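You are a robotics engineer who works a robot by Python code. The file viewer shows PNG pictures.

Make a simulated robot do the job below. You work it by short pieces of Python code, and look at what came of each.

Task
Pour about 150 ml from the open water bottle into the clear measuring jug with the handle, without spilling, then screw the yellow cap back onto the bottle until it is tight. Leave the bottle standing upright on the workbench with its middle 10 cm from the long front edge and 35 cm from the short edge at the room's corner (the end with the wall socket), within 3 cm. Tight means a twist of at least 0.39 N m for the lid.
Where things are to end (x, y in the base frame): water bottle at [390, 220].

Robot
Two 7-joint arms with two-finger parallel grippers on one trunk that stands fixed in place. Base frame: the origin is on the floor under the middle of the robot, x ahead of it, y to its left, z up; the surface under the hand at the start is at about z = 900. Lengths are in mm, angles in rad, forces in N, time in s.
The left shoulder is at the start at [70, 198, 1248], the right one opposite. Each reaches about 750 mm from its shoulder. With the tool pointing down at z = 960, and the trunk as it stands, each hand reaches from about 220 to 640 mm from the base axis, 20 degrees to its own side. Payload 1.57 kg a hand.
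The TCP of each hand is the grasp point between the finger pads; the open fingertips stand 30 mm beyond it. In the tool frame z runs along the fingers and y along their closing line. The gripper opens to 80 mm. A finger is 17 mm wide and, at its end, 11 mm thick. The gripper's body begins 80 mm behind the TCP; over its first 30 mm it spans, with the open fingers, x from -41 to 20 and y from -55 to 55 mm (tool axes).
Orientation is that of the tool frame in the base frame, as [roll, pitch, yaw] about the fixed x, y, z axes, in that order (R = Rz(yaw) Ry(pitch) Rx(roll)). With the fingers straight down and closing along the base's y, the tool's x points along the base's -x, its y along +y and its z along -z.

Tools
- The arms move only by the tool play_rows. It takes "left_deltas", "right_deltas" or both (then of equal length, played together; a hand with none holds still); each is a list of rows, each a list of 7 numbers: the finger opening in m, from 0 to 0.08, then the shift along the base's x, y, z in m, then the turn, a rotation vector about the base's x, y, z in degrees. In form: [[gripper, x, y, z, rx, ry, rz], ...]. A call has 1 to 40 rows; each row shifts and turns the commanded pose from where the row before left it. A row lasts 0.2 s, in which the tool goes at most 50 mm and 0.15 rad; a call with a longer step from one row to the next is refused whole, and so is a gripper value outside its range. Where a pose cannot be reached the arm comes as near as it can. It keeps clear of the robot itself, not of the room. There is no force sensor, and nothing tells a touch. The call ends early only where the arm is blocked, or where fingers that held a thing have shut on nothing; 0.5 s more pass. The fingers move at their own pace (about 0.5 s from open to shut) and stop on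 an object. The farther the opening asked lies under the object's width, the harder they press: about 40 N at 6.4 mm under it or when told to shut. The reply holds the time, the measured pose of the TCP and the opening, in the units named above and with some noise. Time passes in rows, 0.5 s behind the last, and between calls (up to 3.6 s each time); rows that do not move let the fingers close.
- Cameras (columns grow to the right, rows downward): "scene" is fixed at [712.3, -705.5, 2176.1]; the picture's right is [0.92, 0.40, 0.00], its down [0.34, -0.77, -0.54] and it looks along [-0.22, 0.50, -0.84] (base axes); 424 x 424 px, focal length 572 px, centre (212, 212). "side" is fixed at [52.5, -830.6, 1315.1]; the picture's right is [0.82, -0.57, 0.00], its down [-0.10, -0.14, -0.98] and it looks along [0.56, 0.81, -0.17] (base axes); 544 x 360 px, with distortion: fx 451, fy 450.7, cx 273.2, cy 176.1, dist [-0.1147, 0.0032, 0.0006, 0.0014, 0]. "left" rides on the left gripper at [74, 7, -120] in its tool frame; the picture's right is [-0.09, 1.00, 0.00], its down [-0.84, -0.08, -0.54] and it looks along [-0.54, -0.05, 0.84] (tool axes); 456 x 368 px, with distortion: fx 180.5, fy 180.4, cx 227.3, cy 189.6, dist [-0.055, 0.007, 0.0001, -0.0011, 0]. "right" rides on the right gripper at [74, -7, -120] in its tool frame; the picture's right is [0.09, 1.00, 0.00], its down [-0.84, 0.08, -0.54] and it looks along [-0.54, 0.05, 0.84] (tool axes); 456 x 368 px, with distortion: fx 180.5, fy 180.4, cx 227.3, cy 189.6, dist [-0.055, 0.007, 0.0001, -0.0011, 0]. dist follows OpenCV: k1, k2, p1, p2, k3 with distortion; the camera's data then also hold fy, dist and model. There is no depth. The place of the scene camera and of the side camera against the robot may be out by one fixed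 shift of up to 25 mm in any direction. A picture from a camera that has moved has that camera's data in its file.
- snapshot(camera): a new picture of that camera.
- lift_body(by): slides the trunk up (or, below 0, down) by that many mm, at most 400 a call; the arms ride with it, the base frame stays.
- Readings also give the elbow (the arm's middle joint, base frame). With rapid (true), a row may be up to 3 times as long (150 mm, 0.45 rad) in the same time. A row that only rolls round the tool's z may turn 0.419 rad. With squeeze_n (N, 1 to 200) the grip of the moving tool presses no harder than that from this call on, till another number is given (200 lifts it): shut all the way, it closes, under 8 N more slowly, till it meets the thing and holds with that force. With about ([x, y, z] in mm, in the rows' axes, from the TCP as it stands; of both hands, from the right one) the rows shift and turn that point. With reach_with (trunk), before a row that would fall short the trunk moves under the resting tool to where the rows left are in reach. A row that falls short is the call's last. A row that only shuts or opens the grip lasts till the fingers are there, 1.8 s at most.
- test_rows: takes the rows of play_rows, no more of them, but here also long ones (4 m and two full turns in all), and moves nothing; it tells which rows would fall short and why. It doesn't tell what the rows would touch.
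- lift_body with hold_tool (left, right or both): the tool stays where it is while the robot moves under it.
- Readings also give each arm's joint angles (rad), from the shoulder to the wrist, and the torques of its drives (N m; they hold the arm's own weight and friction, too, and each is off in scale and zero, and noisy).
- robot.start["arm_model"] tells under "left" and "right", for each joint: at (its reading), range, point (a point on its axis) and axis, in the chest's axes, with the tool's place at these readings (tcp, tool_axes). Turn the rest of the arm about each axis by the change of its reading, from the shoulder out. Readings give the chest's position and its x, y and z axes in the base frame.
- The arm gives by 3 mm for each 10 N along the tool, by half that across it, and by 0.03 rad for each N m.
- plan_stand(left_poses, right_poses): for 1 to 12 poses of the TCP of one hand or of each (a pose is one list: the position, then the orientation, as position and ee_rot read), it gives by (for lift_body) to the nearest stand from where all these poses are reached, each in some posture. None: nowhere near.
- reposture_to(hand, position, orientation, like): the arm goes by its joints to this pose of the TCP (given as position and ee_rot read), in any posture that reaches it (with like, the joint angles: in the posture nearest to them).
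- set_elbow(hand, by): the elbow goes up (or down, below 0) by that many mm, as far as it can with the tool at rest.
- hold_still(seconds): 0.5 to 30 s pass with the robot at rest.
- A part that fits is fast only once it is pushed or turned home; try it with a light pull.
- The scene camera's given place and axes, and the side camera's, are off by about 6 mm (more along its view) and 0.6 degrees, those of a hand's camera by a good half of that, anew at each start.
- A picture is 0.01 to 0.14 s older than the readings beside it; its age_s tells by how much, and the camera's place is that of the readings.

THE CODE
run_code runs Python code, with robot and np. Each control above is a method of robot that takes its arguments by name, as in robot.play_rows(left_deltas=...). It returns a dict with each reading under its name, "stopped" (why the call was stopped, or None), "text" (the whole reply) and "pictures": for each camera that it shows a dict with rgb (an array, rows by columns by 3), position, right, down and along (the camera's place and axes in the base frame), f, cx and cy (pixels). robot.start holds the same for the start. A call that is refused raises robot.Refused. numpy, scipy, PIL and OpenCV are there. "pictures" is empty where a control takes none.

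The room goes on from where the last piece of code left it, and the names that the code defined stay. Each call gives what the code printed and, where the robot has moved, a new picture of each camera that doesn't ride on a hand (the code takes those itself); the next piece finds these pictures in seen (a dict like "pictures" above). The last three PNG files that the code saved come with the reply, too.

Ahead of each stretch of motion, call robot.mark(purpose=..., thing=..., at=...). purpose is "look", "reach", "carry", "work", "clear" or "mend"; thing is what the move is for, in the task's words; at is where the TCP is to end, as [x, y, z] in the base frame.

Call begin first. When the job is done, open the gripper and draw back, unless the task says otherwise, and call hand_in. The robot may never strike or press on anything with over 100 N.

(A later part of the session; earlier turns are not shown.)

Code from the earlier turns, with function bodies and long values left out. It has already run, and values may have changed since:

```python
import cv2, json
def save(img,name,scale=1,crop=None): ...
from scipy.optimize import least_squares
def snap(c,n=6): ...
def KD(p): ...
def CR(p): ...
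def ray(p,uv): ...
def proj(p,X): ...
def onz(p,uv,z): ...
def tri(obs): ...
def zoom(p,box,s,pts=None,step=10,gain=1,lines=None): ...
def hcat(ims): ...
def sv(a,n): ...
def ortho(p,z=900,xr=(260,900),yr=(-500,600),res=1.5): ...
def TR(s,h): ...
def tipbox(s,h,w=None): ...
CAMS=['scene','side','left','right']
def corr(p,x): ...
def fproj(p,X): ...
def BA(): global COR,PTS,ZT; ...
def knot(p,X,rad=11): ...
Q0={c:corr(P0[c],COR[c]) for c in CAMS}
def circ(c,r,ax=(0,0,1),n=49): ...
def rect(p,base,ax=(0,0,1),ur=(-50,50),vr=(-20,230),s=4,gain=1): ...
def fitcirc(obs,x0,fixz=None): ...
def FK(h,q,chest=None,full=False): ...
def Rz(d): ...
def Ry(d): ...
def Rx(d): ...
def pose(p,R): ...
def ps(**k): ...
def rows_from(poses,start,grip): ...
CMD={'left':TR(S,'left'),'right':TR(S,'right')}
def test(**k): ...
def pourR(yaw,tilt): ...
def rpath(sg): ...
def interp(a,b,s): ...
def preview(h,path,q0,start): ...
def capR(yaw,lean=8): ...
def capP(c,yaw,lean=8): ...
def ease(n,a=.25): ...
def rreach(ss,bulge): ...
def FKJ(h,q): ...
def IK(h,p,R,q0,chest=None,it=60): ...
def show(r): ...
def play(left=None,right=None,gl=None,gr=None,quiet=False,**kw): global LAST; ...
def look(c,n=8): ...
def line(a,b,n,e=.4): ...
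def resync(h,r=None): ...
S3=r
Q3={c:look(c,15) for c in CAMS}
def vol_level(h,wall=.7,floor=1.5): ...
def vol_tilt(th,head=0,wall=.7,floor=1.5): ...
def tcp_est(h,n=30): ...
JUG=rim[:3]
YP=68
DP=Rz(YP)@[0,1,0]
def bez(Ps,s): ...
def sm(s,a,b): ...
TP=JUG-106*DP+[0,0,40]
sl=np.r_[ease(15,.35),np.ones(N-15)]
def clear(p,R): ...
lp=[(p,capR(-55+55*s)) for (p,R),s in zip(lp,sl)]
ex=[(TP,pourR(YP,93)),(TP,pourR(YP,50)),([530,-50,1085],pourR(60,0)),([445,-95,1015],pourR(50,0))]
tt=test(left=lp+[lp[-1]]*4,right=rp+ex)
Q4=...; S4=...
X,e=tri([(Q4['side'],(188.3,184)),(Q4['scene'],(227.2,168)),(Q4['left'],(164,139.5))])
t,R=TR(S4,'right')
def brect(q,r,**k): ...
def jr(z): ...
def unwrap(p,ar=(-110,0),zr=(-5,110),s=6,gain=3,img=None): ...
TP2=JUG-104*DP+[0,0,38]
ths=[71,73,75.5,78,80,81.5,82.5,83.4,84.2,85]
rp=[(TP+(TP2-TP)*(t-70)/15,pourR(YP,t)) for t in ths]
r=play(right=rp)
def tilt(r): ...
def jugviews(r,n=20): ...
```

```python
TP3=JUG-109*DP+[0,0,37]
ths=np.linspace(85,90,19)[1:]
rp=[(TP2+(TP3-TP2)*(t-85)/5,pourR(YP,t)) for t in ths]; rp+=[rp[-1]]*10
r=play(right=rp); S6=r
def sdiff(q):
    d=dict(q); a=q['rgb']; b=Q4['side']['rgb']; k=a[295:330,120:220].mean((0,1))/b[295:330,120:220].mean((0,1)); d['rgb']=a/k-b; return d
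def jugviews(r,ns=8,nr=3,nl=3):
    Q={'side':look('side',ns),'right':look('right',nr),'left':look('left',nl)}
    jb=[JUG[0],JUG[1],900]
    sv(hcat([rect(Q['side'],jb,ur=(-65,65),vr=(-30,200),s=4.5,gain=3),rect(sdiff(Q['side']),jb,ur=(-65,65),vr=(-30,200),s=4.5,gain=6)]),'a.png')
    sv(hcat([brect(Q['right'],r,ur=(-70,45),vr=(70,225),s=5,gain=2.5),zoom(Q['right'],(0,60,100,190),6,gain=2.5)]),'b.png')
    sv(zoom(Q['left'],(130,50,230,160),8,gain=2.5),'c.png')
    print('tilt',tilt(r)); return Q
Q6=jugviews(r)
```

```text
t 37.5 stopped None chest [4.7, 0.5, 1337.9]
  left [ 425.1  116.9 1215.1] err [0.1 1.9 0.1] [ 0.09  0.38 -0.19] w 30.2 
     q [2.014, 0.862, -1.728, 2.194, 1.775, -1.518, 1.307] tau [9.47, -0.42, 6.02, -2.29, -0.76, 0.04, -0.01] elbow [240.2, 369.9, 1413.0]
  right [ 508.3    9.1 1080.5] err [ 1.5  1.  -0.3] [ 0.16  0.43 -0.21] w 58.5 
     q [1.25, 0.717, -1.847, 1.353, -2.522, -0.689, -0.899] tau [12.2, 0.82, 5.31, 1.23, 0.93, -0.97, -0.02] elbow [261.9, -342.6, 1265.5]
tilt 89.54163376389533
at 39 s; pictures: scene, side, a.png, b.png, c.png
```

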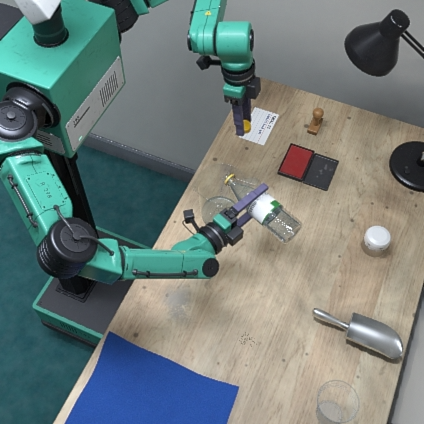

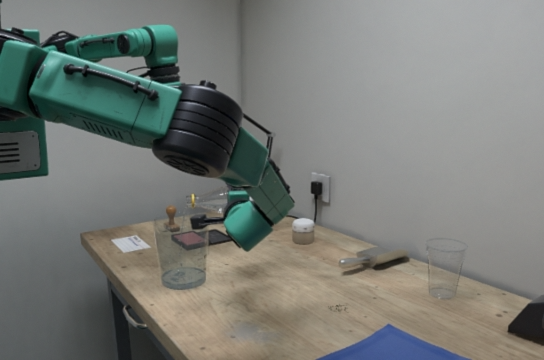

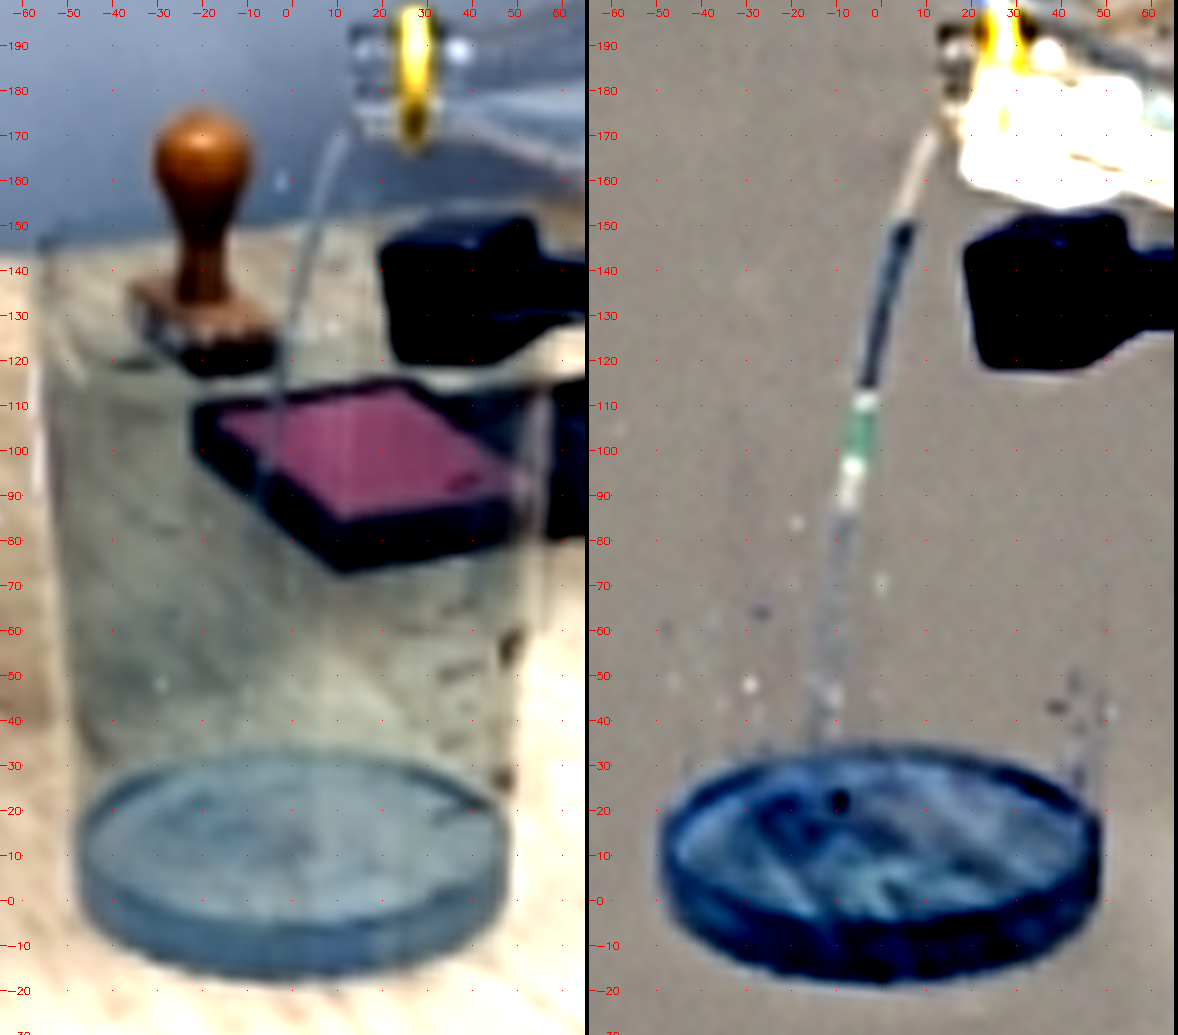

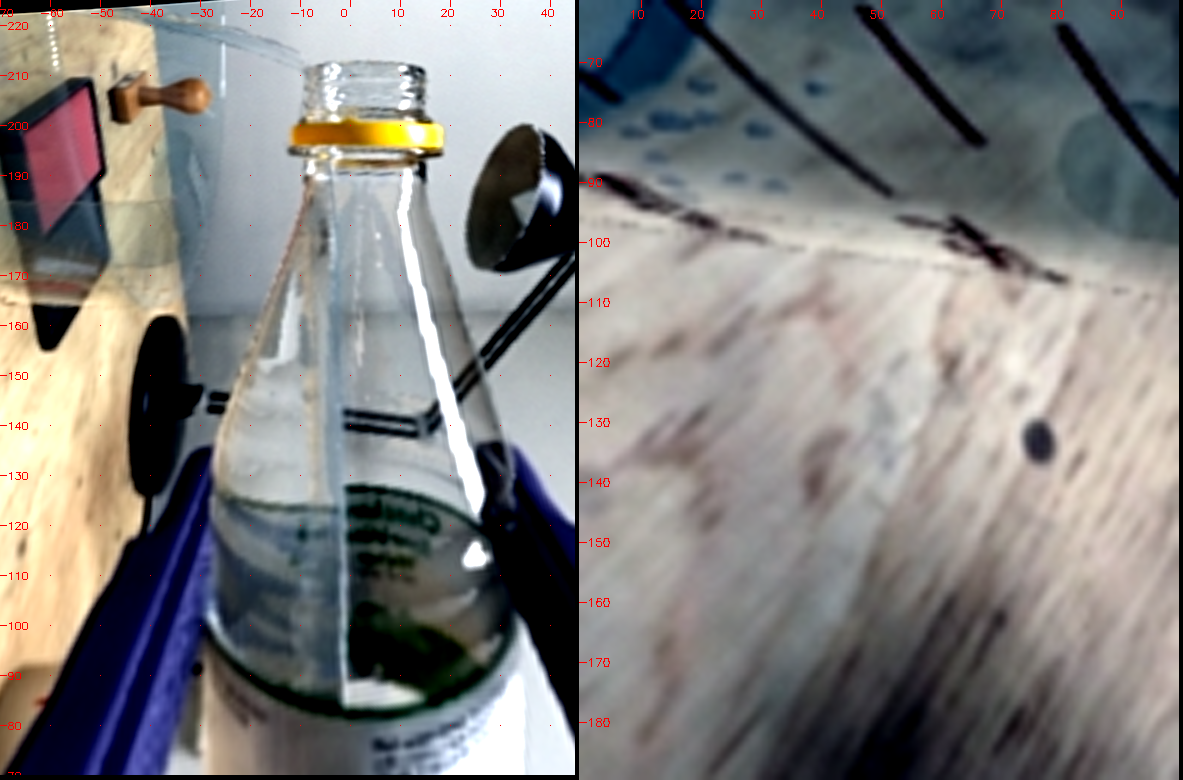

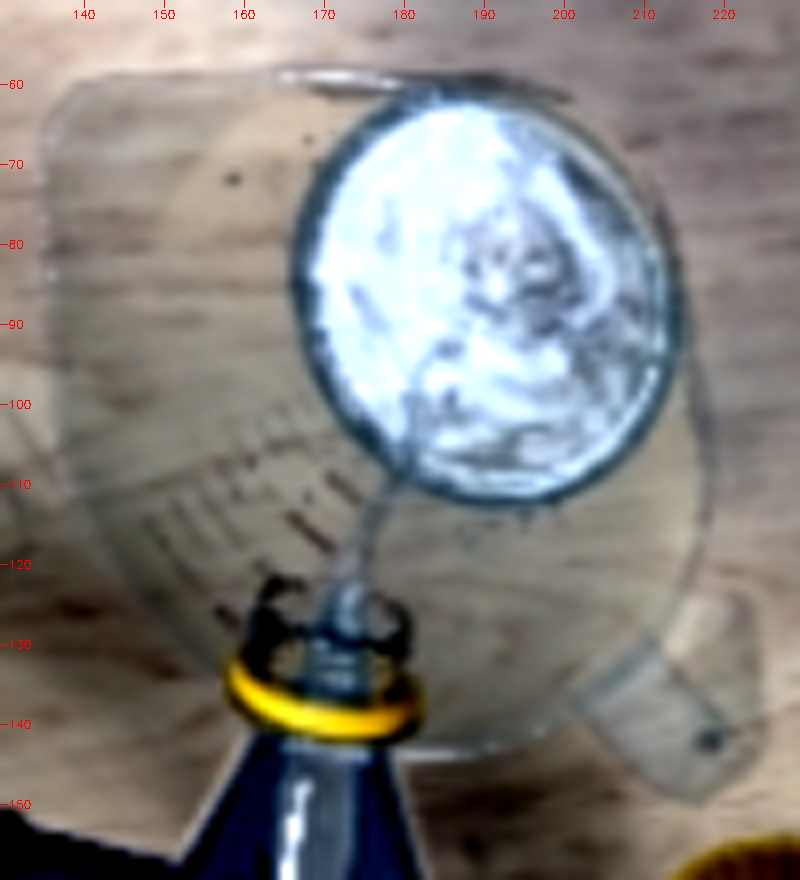

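```python
from scipy.ndimage import map_coordinates, gaussian_filter1d
def ri(z): return 46.0+0.083*z
def jvol(z,floor=1.3):
    zz=np.linspace(floor,z,100); return np.trapezoid(np.pi*ri(zz)**2,zz)/1000
vd=JUG[:2]-Q4['side']['position'][:2]; a0=np.arctan2(vd[1],vd[0])
ZS=np.arange(-6,40,.2)
def arcs(angs):
    A=a0+np.radians(angs)
    G=np.stack([JUG[0]+ri(ZS)[:,None]*np.cos(A),JUG[1]+ri(ZS)[:,None]*np.sin(A),900+ZS[:,None]+0*A],-1)
    return proj(Q4['side'],G.reshape(-1,3)).reshape(G.shape[:2]+(2,))
UF=arcs(np.arange(-50,51,2.)); UN=arcs(180+np.arange(-45,46,2.))
def level(q,plot=False):
    d=sdiff(q)['rgb']/Q4['side']['rgb']; g=d[...,0]*.6+d[...,1]*.4
    pf=map_coordinates(g,[UF[...,1],UF[...,0]],order=1).mean(1); pn=map_coordinates(g,[UN[...,1],UN[...,0]],order=1).mean(1)
    gf=gaussian_filter1d(pf,5,order=1); gn=gaussian_filter1d(pn,5,order=1); m=ZS>8
    out=ZS[m][np.argmax(gf[m])],ZS[m][np.argmax(gn[m])],ZS[np.argmin(gn)]
    if plot: print(np.c_[ZS,pf,pn][::5].round(3))
    return out
l=level(Q6['side'],True); print(l,jvol((l[0]+l[1])/2),jvol(120))
```

```text
[[-6.00e+00 -1.20e-01  4.00e-03]
 [-5.00e+00 -1.20e-01  6.00e-03]
 [-4.00e+00 -1.21e-01  7.00e-03]
 [-3.00e+00 -1.20e-01  7.00e-03]
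 [-2.00e+00 -1.18e-01  5.00e-03]
 [-1.00e+00 -1.14e-01 -2.00e-03]
 [ 0.00e+00 -1.09e-01 -1.80e-02]
 [ 1.00e+00 -1.08e-01 -5.90e-02]
 [ 2.00e+00 -1.10e-01 -1.21e-01]
 [ 3.00e+00 -1.14e-01 -1.85e-01]
 [ 4.00e+00 -1.16e-01 -2.31e-01]
 [ 5.00e+00 -1.14e-01 -2.61e-01]
 [ 6.00e+00 -1.07e-01 -2.70e-01]
 [ 7.00e+00 -9.70e-02 -2.70e-01]
 [ 8.00e+00 -9.20e-02 -2.66e-01]
 [ 9.00e+00 -9.20e-02 -2.62e-01]
 [ 1.00e+01 -1.01e-01 -2.61e-01]
 [ 1.10e+01 -1.19e-01 -2.63e-01]
 [ 1.20e+01 -1.38e-01 -2.68e-01]
 [ 1.30e+01 -1.46e-01 -2.69e-01]
 [ 1.40e+01 -1.32e-01 -2.59e-01]
 [ 1.50e+01 -1.06e-01 -2.29e-01]
 [ 1.60e+01 -7.30e-02 -1.86e-01]
 [ 1.70e+01 -4.50e-02 -1.47e-01]
 [ 1.80e+01 -2.70e-02 -1.22e-01]
 [ 1.90e+01 -1.80e-02 -1.04e-01]
 [ 2.00e+01 -1.30e-02 -9.60e-02]
 [ 2.10e+01 -1.10e-02 -9.30e-02]
 [ 2.20e+01 -1.00e-02 -9.20e-02]
 [ 2.30e+01 -9.00e-03 -9.20e-02]
 [ 2.40e+01 -8.00e-03 -9.50e-02]
 [ 2.50e+01 -6.00e-03 -9.80e-02]
 [ 2.60e+01 -4.00e-03 -9.90e-02]
 [ 2.70e+01 -3.00e-03 -1.02e-01]
 [ 2.80e+01 -3.00e-03 -1.06e-01]
 [ 2.90e+01 -4.00e-03 -1.11e-01]
 [ 3.00e+01 -5.00e-03 -1.16e-01]
 [ 3.10e+01 -5.00e-03 -1.20e-01]
 [ 3.20e+01 -4.00e-03 -1.22e-01]
 [ 3.30e+01 -3.00e-03 -1.25e-01]
 [ 3.40e+01 -4.00e-03 -1.24e-01]
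 [ 3.50e+01 -6.00e-03 -1.23e-01]
 [ 3.60e+01 -8.00e-03 -1.22e-01]
 [ 3.70e+01 -9.00e-03 -1.21e-01]
 [ 3.80e+01 -1.00e-02 -1.22e-01]
 [ 3.90e+01 -9.00e-03 -1.28e-01]]
(np.float64(15.60000000000002), np.float64(15.800000000000018), np.float64(2.000000000000007)) 98.68976627044368 974.239933846971
at 39 s; pictures: none, as the robot has not moved
```

```python
def JV(z): return jvol(z,2.0)*1.01
r=play(right=[(TP3,pourR(YP,t)) for t in np.linspace(90,91.9,7)[1:]],quiet=True)
hist=[]
for i in range(70):
    q=look('side',2); l=level(q); v=JV((l[0]+l[1])/2); hist.append(v)
    if len(hist)>=3 and np.median(hist[-3:])>=146.5: break
print(np.round(hist))
if np.median(hist[-3:])>=143:
    r=play(right=[(TP3,pourR(YP,t)) for t in [90,87,83,79,76,75]])
    Q7=jugviews(r,16); l=level(Q7['side']); print(l,JV((l[0]+l[1])/2)); S7=r
else:
    Q7=jugviews(r,4,1,1)
```

```text
[126. 129. 129. 131. 134. 137. 136. 138. 138. 142. 144. 142. 147. 145.
 149.]
t 47.9 stopped None chest [4.6, 0.5, 1337.9]
  left [ 425.   116.9 1215.2] err [0.  1.9 0.2] [ 0.09  0.38 -0.19] w 30.2 
     q [2.014, 0.862, -1.728, 2.194, 1.775, -1.518, 1.307] tau [9.45, -0.48, 6.15, -2.19, -0.74, -0.01, -0.1] elbow [240.2, 369.9, 1413.0]
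  right [ 507.9    5.9 1081.8] err [ 1.1 -2.2  1. ] [ 0.04  0.43 -0.06] w 58.2 
     q [1.278, 0.707, -1.894, 1.342, -2.478, -0.709, -0.656] tau [11.74, 1.24, 4.98, 1.05, 0.9, -0.93, -0.02] elbow [265.0, -342.0, 1269.8]
tilt 74.58743531098087
(np.float64(23.600000000000026), np.float64(22.800000000000026), np.float64(2.000000000000007)) 148.90163227899487
at 48 s; pictures: scene, side, a.png, b.png, c.png
```

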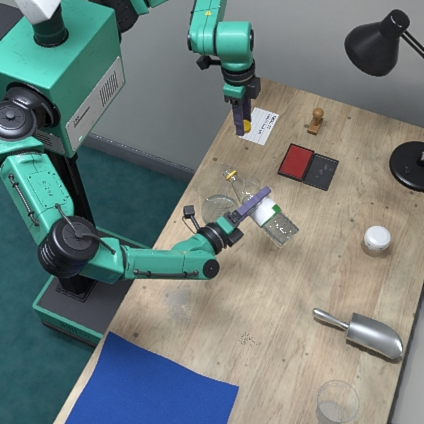

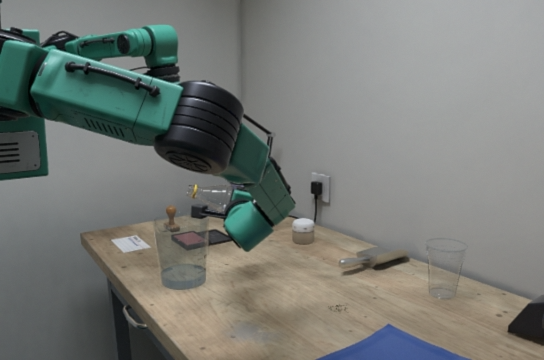

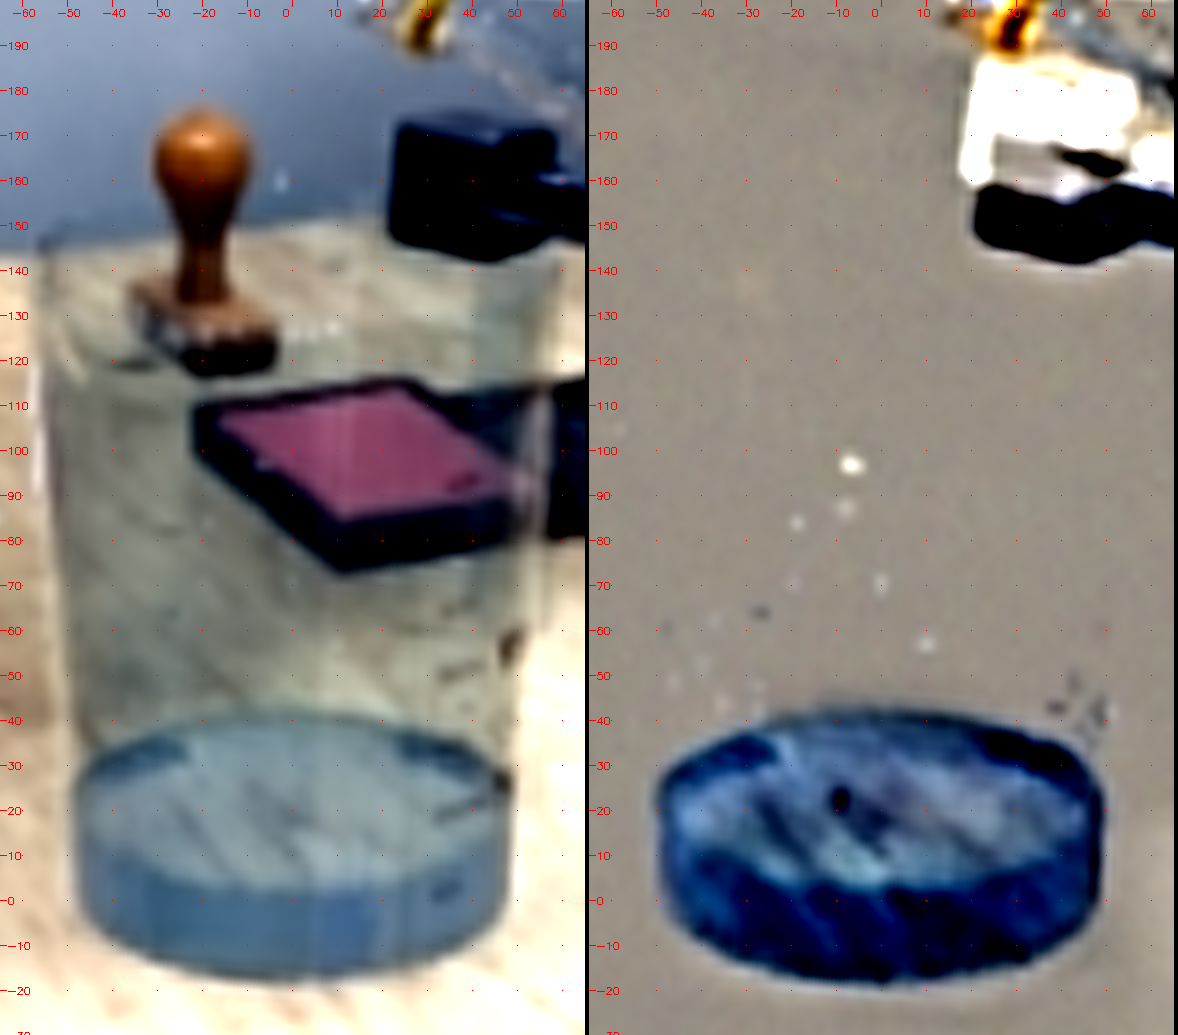

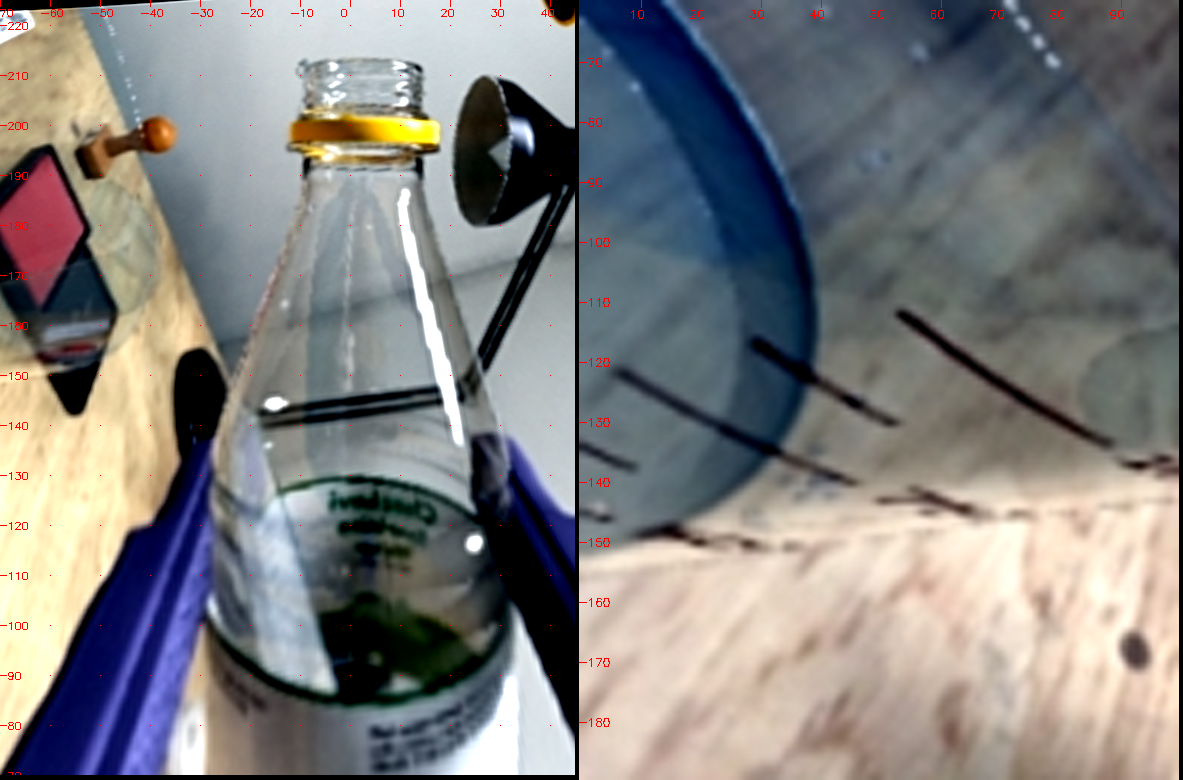

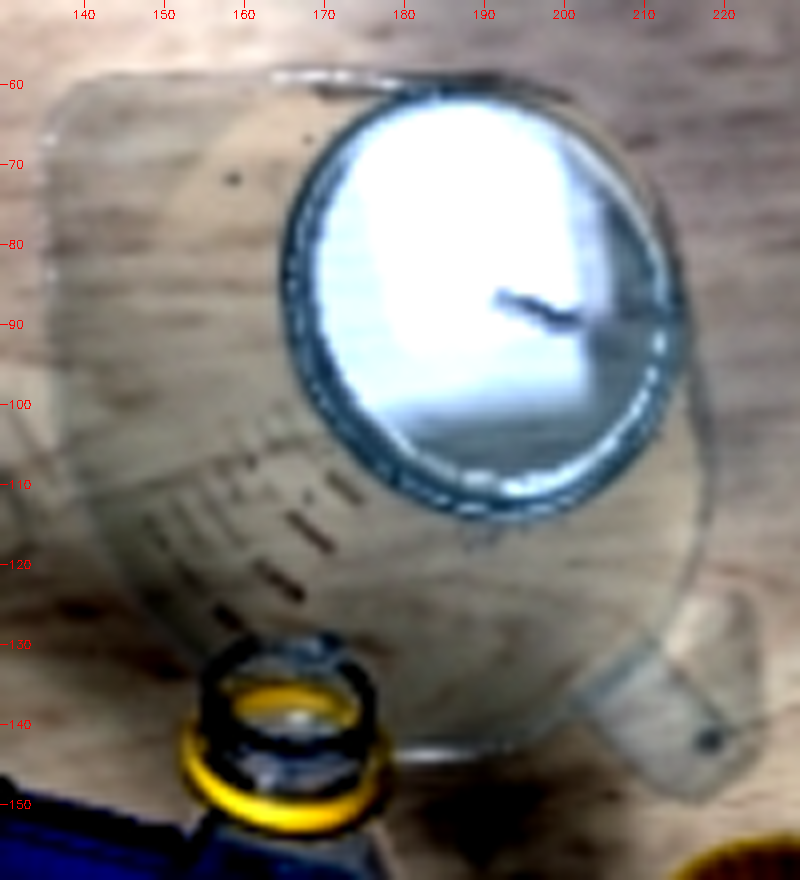

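```python
M=np.array([452,-97,900.]); YM=55; Y0=85
N=28
s1=np.r_[ease(19,.35),np.ones(N-19)]; th=75+(0.7-75)*np.r_[ease(13,.25),np.ones(N-13)]
rp=[(bez([TP3,TP3-25*DP+[0,-30,0],M+[3,-6,175],M+[0,0,114.5]],s),pourR(YP+(YM-YP)*min(1,s*1.1),t)) for s,t in zip(s1,th)]
s2=np.r_[np.zeros(N-15),ease(15,.35)]
Lp=capP(M+[0,0,211+18],Y0)
lp=[(bez([CMD['left'][0],[440,-20,1220],Lp[0]+[0,0,45],Lp[0]],s),capR(Y0*s)) for s in s2]
for (p,R),(pl,Rl_),t in zip(rp,lp,th): print(p.round(),round(t),clear(p,R),'mouth',(p+96*R[:,0]).round(),'L',pl.round())
scr=[capP(M+[0,0,204],y) for y in np.linspace(Y0,-240,12)]
print(test(left=lp+scr,right=rp+[rp[-1]]*12))
tt=test(left=lp,right=rp); print(tt)
if tt.startswith('every') and min(min(clear(*a)) for a in rp)>14:
    robot.mark(purpose='carry',thing='water bottle to the workbench, yellow cap to the bottle',at=[float(x) for x in Lp[0]])
    r=play(left=lp,right=rp); S8=r; print(r['text'][-420:])
    Q8={c:look(c,12) for c in CAMS}
    sv(np.vstack([zoom(Q8[c],(0,0,456,368),2,step=50) for c in ('left','right')]),'a.png')
    sv(hcat([rect(Q8['right'],M,ur=(-45,45),vr=(40,235),s=5,gain=2),rect(Q8['side'],M,ur=(-45,45),vr=(-20,260),s=3.5,gain=2),rect(Q8['scene'],M,ur=(-45,45),vr=(-60,280),s=3,gain=2)]),'b.png')
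    sv(zoom(Q8['left'],(185,120,270,200),12,step=5,gain=1.5),'c.png')
```

```text
[ 507.    7. 1081.] 73 (26, 29) mouth [ 422.   42. 1108.] L [ 425.  115. 1215.]
[ 509.    4. 1081.] 69 (30, 28) mouth [ 426.   38. 1116.] L [ 425.  115. 1215.]
[ 5.100e+02 -1.000e+00  1.081e+03] 62 (34, 27) mouth [ 432.   32. 1125.] L [ 425.  115. 1215.]
[ 511.   -8. 1080.] 55 (38, 27) mouth [ 439.   24. 1135.] L [ 425.  115. 1215.]
[ 511.  -16. 1080.] 48 (41, 27) mouth [ 445.   13. 1144.] L [ 425.  115. 1215.]
[ 508.  -26. 1079.] 41 (44, 28) mouth [4.510e+02 1.000e+00 1.151e+03] L [ 425.  115. 1215.]
[ 504.  -37. 1077.] 34 (47, 29) mouth [ 456.  -12. 1157.] L [ 425.  115. 1215.]
[ 499.  -47. 1075.] 27 (50, 29) mouth [ 460.  -26. 1160.] L [ 425.  115. 1215.]
[ 493.  -57. 1072.] 20 (52, 30) mouth [ 463.  -41. 1162.] L [ 425.  115. 1215.]
[ 486.  -66. 1068.] 13 (53, 30) mouth [ 466.  -55. 1162.] L [ 425.  115. 1215.]
[ 479.  -75. 1064.] 7 (55, 32) mouth [ 469.  -69. 1159.] L [ 425.  115. 1215.]
[ 472.  -82. 1058.] 2 (57, 33) mouth [ 468.  -80. 1154.] L [ 425.  115. 1215.]
[ 465.  -88. 1051.] 1 (60, 36) mouth [ 464.  -88. 1147.] L [ 425.  115. 1215.]
[ 460.  -93. 1043.] 1 (62, 38) mouth [ 459.  -92. 1139.] L [ 426.  110. 1215.]
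[ 456.  -96. 1035.] 1 (63, 39) mouth [ 455.  -95. 1131.] L [ 427.   94. 1216.]
[ 454.  -97. 1027.] 1 (64, 41) mouth [ 453.  -96. 1123.] L [ 430.   71. 1216.]
[ 453.  -97. 1020.] 1 (66, 43) mouth [ 452.  -97. 1116.] L [ 433.   44. 1215.]
[ 452.  -97. 1016.] 1 (67, 44) mouth [ 451.  -96. 1112.] L [ 437.   16. 1214.]
[ 452.  -97. 1014.] 1 (67, 45) mouth [ 451.  -96. 1110.] L [ 440.  -10. 1212.]
[ 452.  -97. 1014.] 1 (67, 45) mouth [ 451.  -96. 1110.] L [ 443.  -33. 1208.]
[ 452.  -97. 1014.] 1 (67, 45) mouth [ 451.  -96. 1110.] L [ 445.  -53. 1203.]
[ 452.  -97. 1014.] 1 (67, 45) mouth [ 451.  -96. 1110.] L [ 447.  -70. 1197.]
[ 452.  -97. 1014.] 1 (67, 45) mouth [ 451.  -96. 1110.] L [ 449.  -83. 1190.]
[ 452.  -97. 1014.] 1 (67, 45) mouth [ 451.  -96. 1110.] L [ 450.  -93. 1181.]
[ 452.  -97. 1014.] 1 (67, 45) mouth [ 451.  -96. 1110.] L [ 451.  -98. 1173.]
[ 452.  -97. 1014.] 1 (67, 45) mouth [ 451.  -96. 1110.] L [ 452. -101. 1165.]
[ 452.  -97. 1014.] 1 (67, 45) mouth [ 451.  -96. 1110.] L [ 452. -101. 1160.]
[ 452.  -97. 1014.] 1 (67, 45) mouth [ 451.  -96. 1110.] L [ 452. -101. 1159.]
every row is in reach
every row is in reach
t 54.7 stopped None chest [2.3, -1.9, 1338.1]
  left [ 451.5  -99.6 1159.7] err [-0.1  1.6  1. ] [ 0.   -0.2  -0.08] w 30.2 
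     q [1.878, -0.161, -1.812, 1.262, 1.908, -1.529, 2.841] tau [12.49, 2.91, 5.11, -2.35, -0.61, -0.1, -0.13] elbow [306.1, 133.5, 1403.4]
  right [ 453.4  -97.9 1016.4] err [ 1.4 -0.9  1.9] [0.03 0.01 0.2 ] w 58.2 
     q [1.138, 0.935, -2.082, 1.407, -2.183, -0.922, 0.248] tau [7.51, 2.79, 1.89, 0.83, 0.34, -0.21, 0.03] elbow [217.0, -383.9, 1256.1]
, 1.407, -2.183, -0.922, 0.248]
right_joint torques: [7.51, 2.79, 1.89, 0.83, 0.34, -0.21, 0.03]
right_elbow: [217.0, -383.9, 1256.1]
left joints allow a turn about the tool's z of: [5.76, -0.175]
right joints allow a turn about the tool's z of: [2.793, -3.491]
trunk travel left (down, up): [-911.0, 29.0]
chest position: [2.3, -1.9, 1338.1]
chest axes: [[1.0, 0.0, -0.0022], [0.0, 1.0, 0.0012], [0.0022, -0.0012, 1.0]]
at 55 s; pictures: scene, side, a.png, b.png, c.png
```

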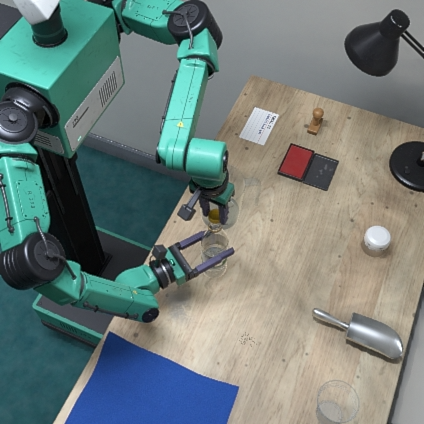

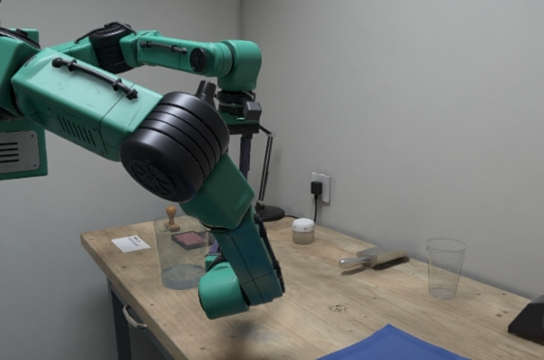

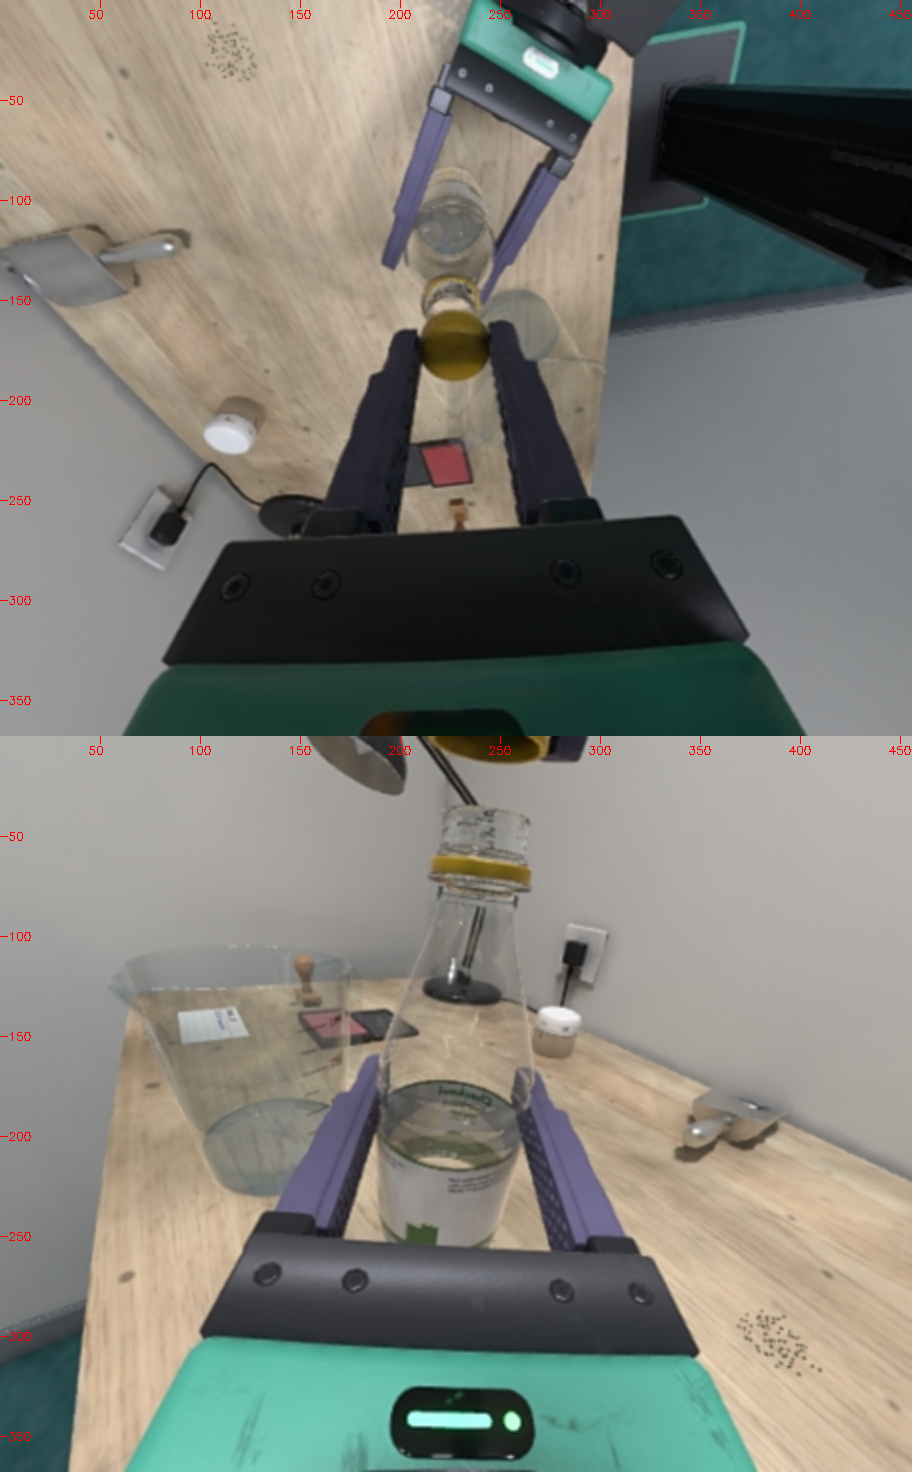

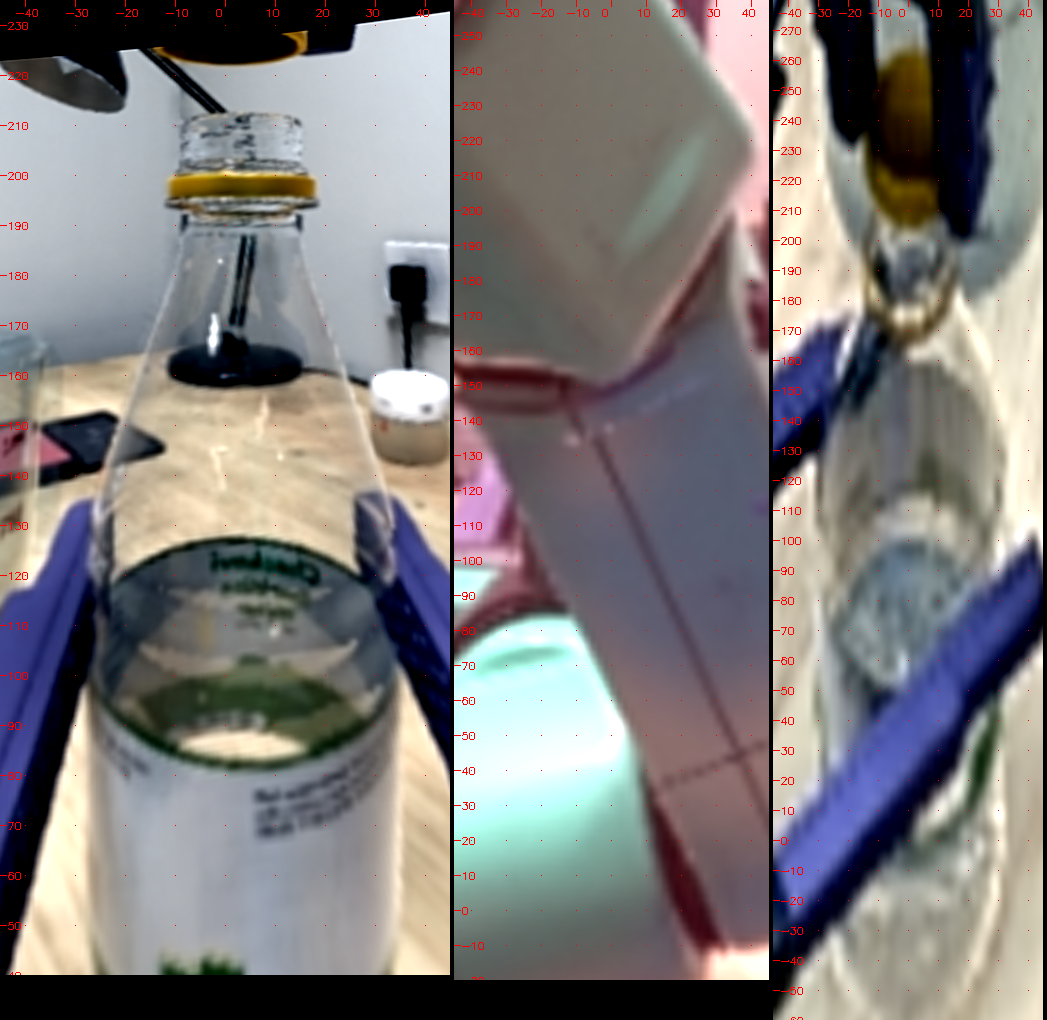

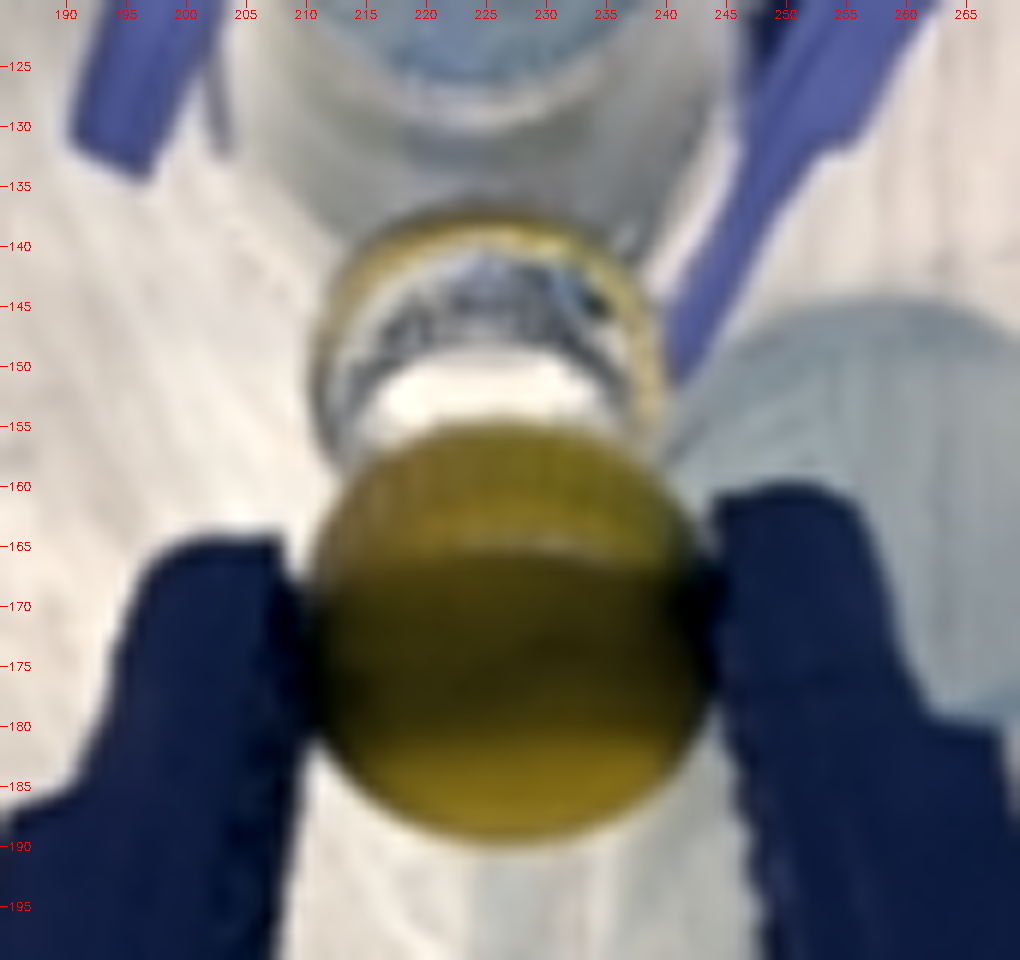

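```python
def unrect(p,base,pts,ax=(0,0,1)):
    ax=np.array(ax,float); base=np.array(base,float); u=np.cross(base-p['position'],ax); u/=np.linalg.norm(u)
    return [fproj(p,base+a*u+b*ax) for a,b in pts]
capb,e=fitcirc([(Q8['left'],[(227,154.6),(218,157),(236,157.3),(212.8,162.5),(241,162)]),(Q8['right'],unrect(Q8['right'],M,[(1.9,222.4),(-10,224),(13,223.6),(16.5,226.5)]))],[452,-97,1126,15.2]); print('cap bottom',capb,e)
ring,e=fitcirc([(Q8['left'],[(225,137.0),(215,141),(210.8,150),(235,140.5),(240,151)]),(Q8['right'],unrect(Q8['right'],M,[(3.3,196.2),(-11.7,195.3),(18.3,195.3),(-5,196),(12,196)]))],[452,-97,1095,15]); print('ring bottom',ring,e)
Lc=[circ(capb[:3],capb[3]),circ(capb[:3]+[0,0,11.5],capb[3]-.3)]; Lr=[circ(ring[:3],ring[3]),circ(ring[:3]+[0,0,4.5],ring[3]),circ(ring[:3]+[0,0,15.2],11.5)]
sv(np.vstack([zoom(Q8['right'],(200,0,300,90),7,gain=1.5),zoom(Q8['right'],(200,0,300,90),7,gain=1.5,lines=[proj(Q8['right'],l) for l in Lc[:1]+Lr])]),'a.png')
sv(hcat([zoom(Q8['left'],(200,125,255,195),10,lines=[proj(Q8['left'],l) for l in Lc+Lr]),zoom(Q8['scene'],(198,200,233,245),14,step=5,lines=[proj(Q8['scene'],l) for l in Lc+Lr[:1]])]),'b.png')
Lw=[circ([*ring[:2],900+z],30.3) for z in (47.5,)]
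sv(hcat([zoom(Q8['left'],(195,75,255,145),10,gain=2.5,step=5),zoom(Q8['left'],(195,75,255,145),10,gain=2.5,lines=[proj(Q8['left'],l) for l in Lw])]),'c.png')
t,R=TR(S8,'left'); print('cap bottom in tool',(capb[:3]-t)@R)
```

```text
cap bottom [ 453.23408545  -90.92260503 1128.42731081   19.48120402] [ 1.  -0.8  1.1 -3.8  0.4 -0.4  2.7 -2.3 -1. ]
ring bottom [ 452.32287311  -97.01969155 1095.61397374   16.28798704] [-0.8 -1.9 -2.3 -0.1  0.5 -0.2 -0.1 -2.7  0.1 -0.1]
cap bottom in tool [-4.34646409 -0.8472897  32.19744827]
at 55 s; pictures: a.png, b.png, c.png
```

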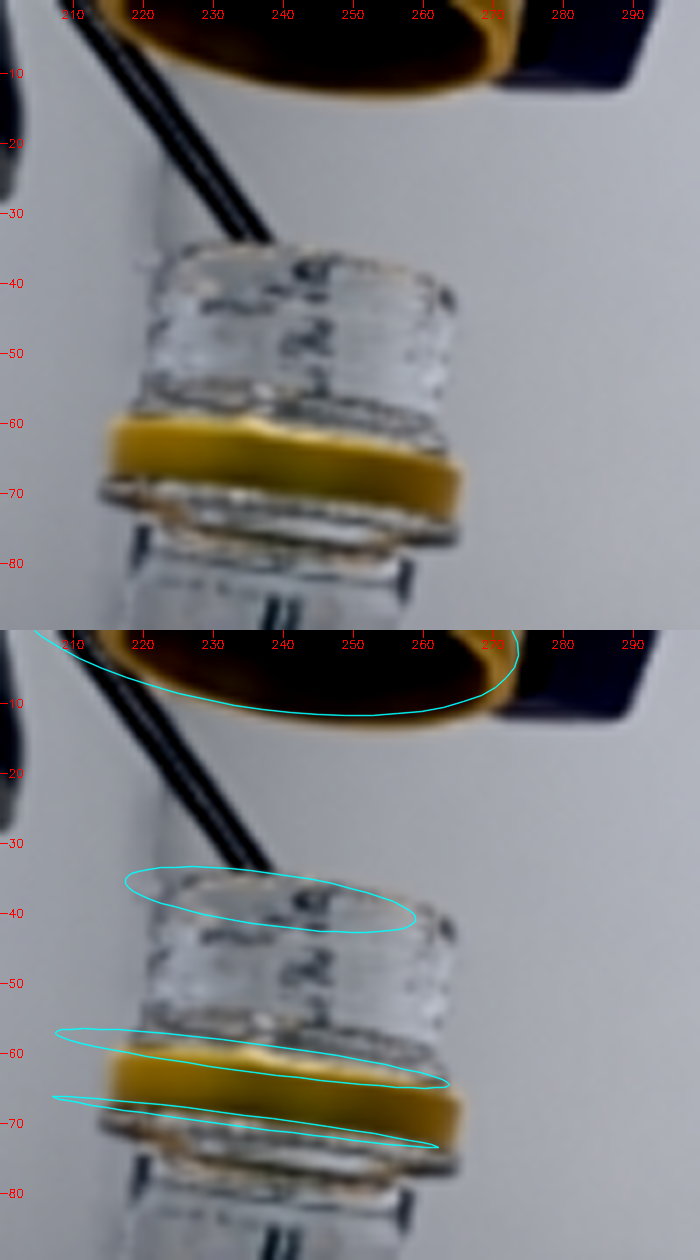

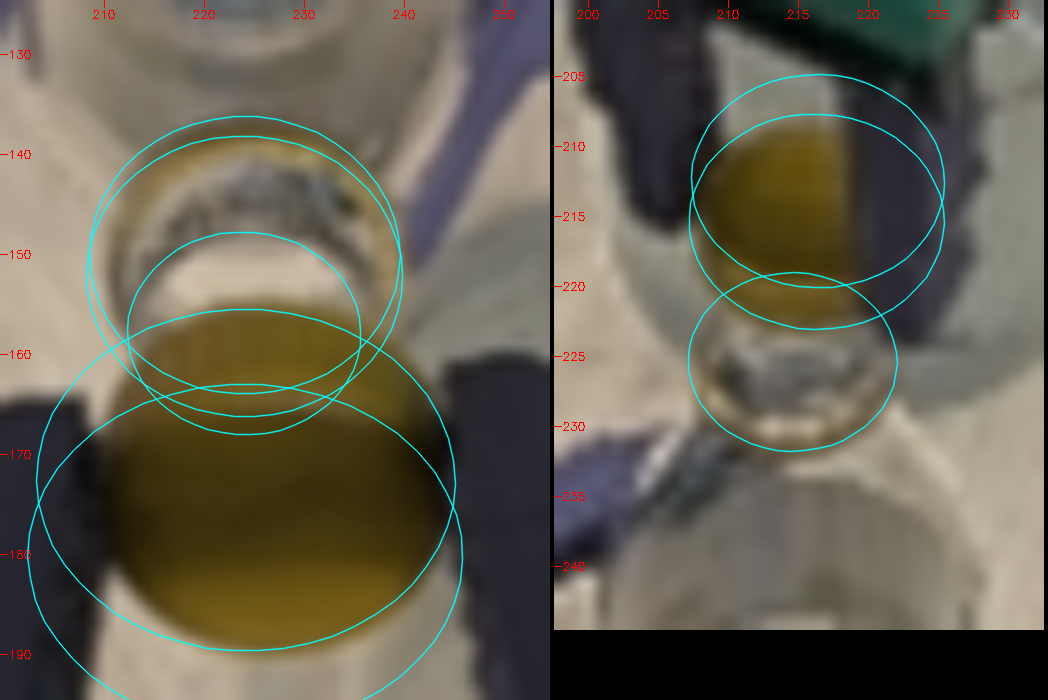

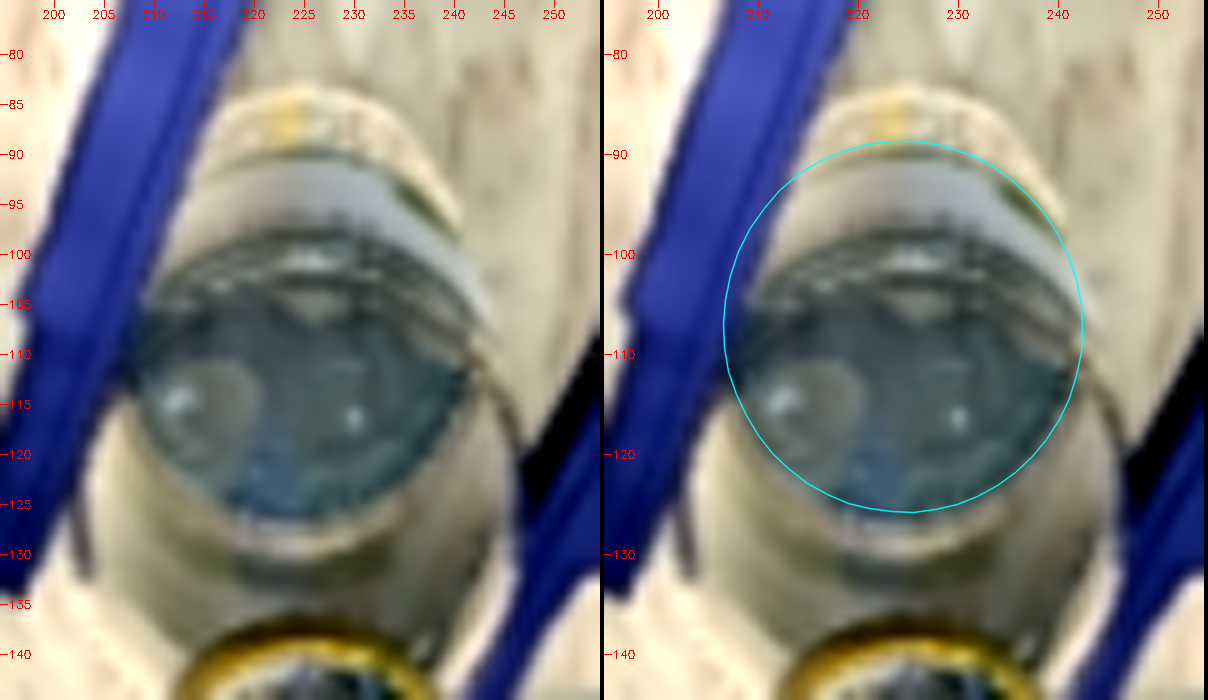

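```python
def fitplane(p,uvs,z,r=None):
    X=np.array([onz(p,uv,z)[:2] for uv in uvs]); c0=np.array([452,-97.])
    f=lambda x:np.linalg.norm(X-x[:2],axis=1)-(x[2] if r is None else r)
    s=least_squares(f,np.r_[c0,15]); return s.x.round(2),s.fun.round(1)
print('L cap bot',fitplane(Q8['left'],[(227,154.6),(218,157),(236,157.0),(212.8,162.5),(241,162)],1126.3,15.0))
print('L cap top',fitplane(Q8['left'],[(227.5,190.2),(217,186.7),(238,186.3),(210.6,176),(244.3,175)],1137.3))
print('L ring',fitplane(Q8['left'],[(225,136.8),(215,141),(210.6,150),(235,140.3),(240,151)],1095.5))
print('L mouth inner',fitplane(Q8['left'],[(225.5,148.2),(218,151),(214.7,156),(233,151),(236.3,155.5)],1110.5,10.4))
print('S cap top',fitplane(Q8['scene'],[(215,208.6),(210,210.6),(207.9,215)],1137.3,15))
print('S cap bot',fitplane(Q8['scene'],[(215,223.3),(210,221.6),(219,222)],1126.3,15))
print('S ring',fitplane(Q8['scene'],[(214.5,232.4),(209.5,230.3),(207.8,226),(219.5,230.3),(221.3,226)],1095.5,15))
print('R cap',fitplane(Q8['right'],[(214,1.5),(221,6.3),(232,10.3),(250,13.6),(262,13.6),(271,11),(274,5)],1126.3,15))
print('R cap',fitplane(Q8['right'],[(214,1.5),(221,6.3),(232,10.3),(250,13.6),(262,13.6),(271,11),(274,5)],1126.3))
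d1,d2=ray(Q8['right'],(215,64)),ray(Q8['right'],(265.2,70)); a1,a2=np.arctan2(d1[1],d1[0]),np.arctan2(d2[1],d2[0])
for rr in (14.7,15,15.3):
    D=rr/np.sin(abs(a1-a2)/2); am=(a1+a2)/2; print('R ring',rr,Q8['right']['position'][:2]+D*np.array([np.cos(am),np.sin(am)]))
t,R=TR(S8,'left'); print('tip',t+30*R[:,2])
```

```text
L cap bot (array([449.86, -94.26,  15.  ]), array([ 0.2,  0.1,  0. , -0.3, -0.3]))
L cap top (array([449.79, -93.09,  14.87]), array([ 0.5, -0.2, -0.4,  0. ,  0.1]))
L ring (array([450.92, -96.69,  15.42]), array([ 0.2, -0.2,  0.1, -0.1, -0. ]))
L mouth inner (array([450.67, -97.17,  15.  ]), array([-0. , -0.1,  0.4, -0.1,  0.4]))
S cap top (array([452.32, -95.65,  15.  ]), array([ 0.2, -0.3,  0.2]))
S cap bot (array([451.77, -95.64,  15.  ]), array([ 0.1, -0.1, -0.1]))
S ring (array([453.33, -99.45,  15.  ]), array([ 0.3, -0.1, -0.3, -0.3, -0.2]))
R cap (array([455.44, -95.12,  15.  ]), array([ 1.5,  0.4, -0.4, -0.1,  0.4,  0.5,  0.9]))
R cap (array([454.59, -95.89,  15.98]), array([ 0.4, -0.2, -0.5,  0.1,  0.4,  0. , -0.3]))
R ring 14.7 [454.57975626 -98.97690725]
R ring 15 [456.1598767  -96.95842238]
R ring 15.3 [457.73999714 -94.9399375 ]
tip [ 451.97612587  -95.43950158 1129.99371183]
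at 55 s; pictures: none, as the robot has not moved
```

```python
AX=np.array([452.8,-98.8])
def capC(z,yaw,ax=None):
    ax=AX if ax is None else ax
    return capP(np.r_[ax,z+3.5]-1.1*Rz(yaw)[:,0],yaw)
robot.mark(purpose='work',thing='set the yellow cap on the bottle',at=[float(x) for x in capC(1101,Y0)[0]])
r=play(left=[capC(z,Y0) for z in (1122,1116,1111.5,1109)]); S9=r
def capviews(r,n=8):
    Q={c:look(c,n) for c in ('left','right','scene')}
    sv(hcat([rect(Q['right'],[455,-99,900],ur=(-35,35),vr=(180,228),s=11,gain=1.5),zoom(Q['left'],(200,140,255,195),9,gain=1.5)]),'a.png')
    return Q
Q9=capviews(r)
```

```text
t 55.9 stopped None chest [2.3, -1.8, 1338.1]
  left [ 452.4 -102.3 1142. ] err [ 0.1  1.8 -0.2] [ 0.   -0.2  -0.08] w 30.2 
     q [1.843, -0.176, -1.833, 1.251, 1.883, -1.503, 2.845] tau [11.79, 2.82, 4.96, -2.0, -0.67, 0.01, -0.09] elbow [303.3, 130.2, 1396.5]
  right [ 453.4  -97.9 1016.4] err [ 1.4 -0.9  1.9] [0.12 0.15 0.2 ] w 58.2 
     q [1.138, 0.935, -2.082, 1.407, -2.183, -0.922, 0.248] tau [7.1, 2.73, 1.8, 0.54, 0.39, -0.31, 0.02] elbow [217.0, -383.9, 1256.1]
at 56 s; pictures: scene, side, a.png
```

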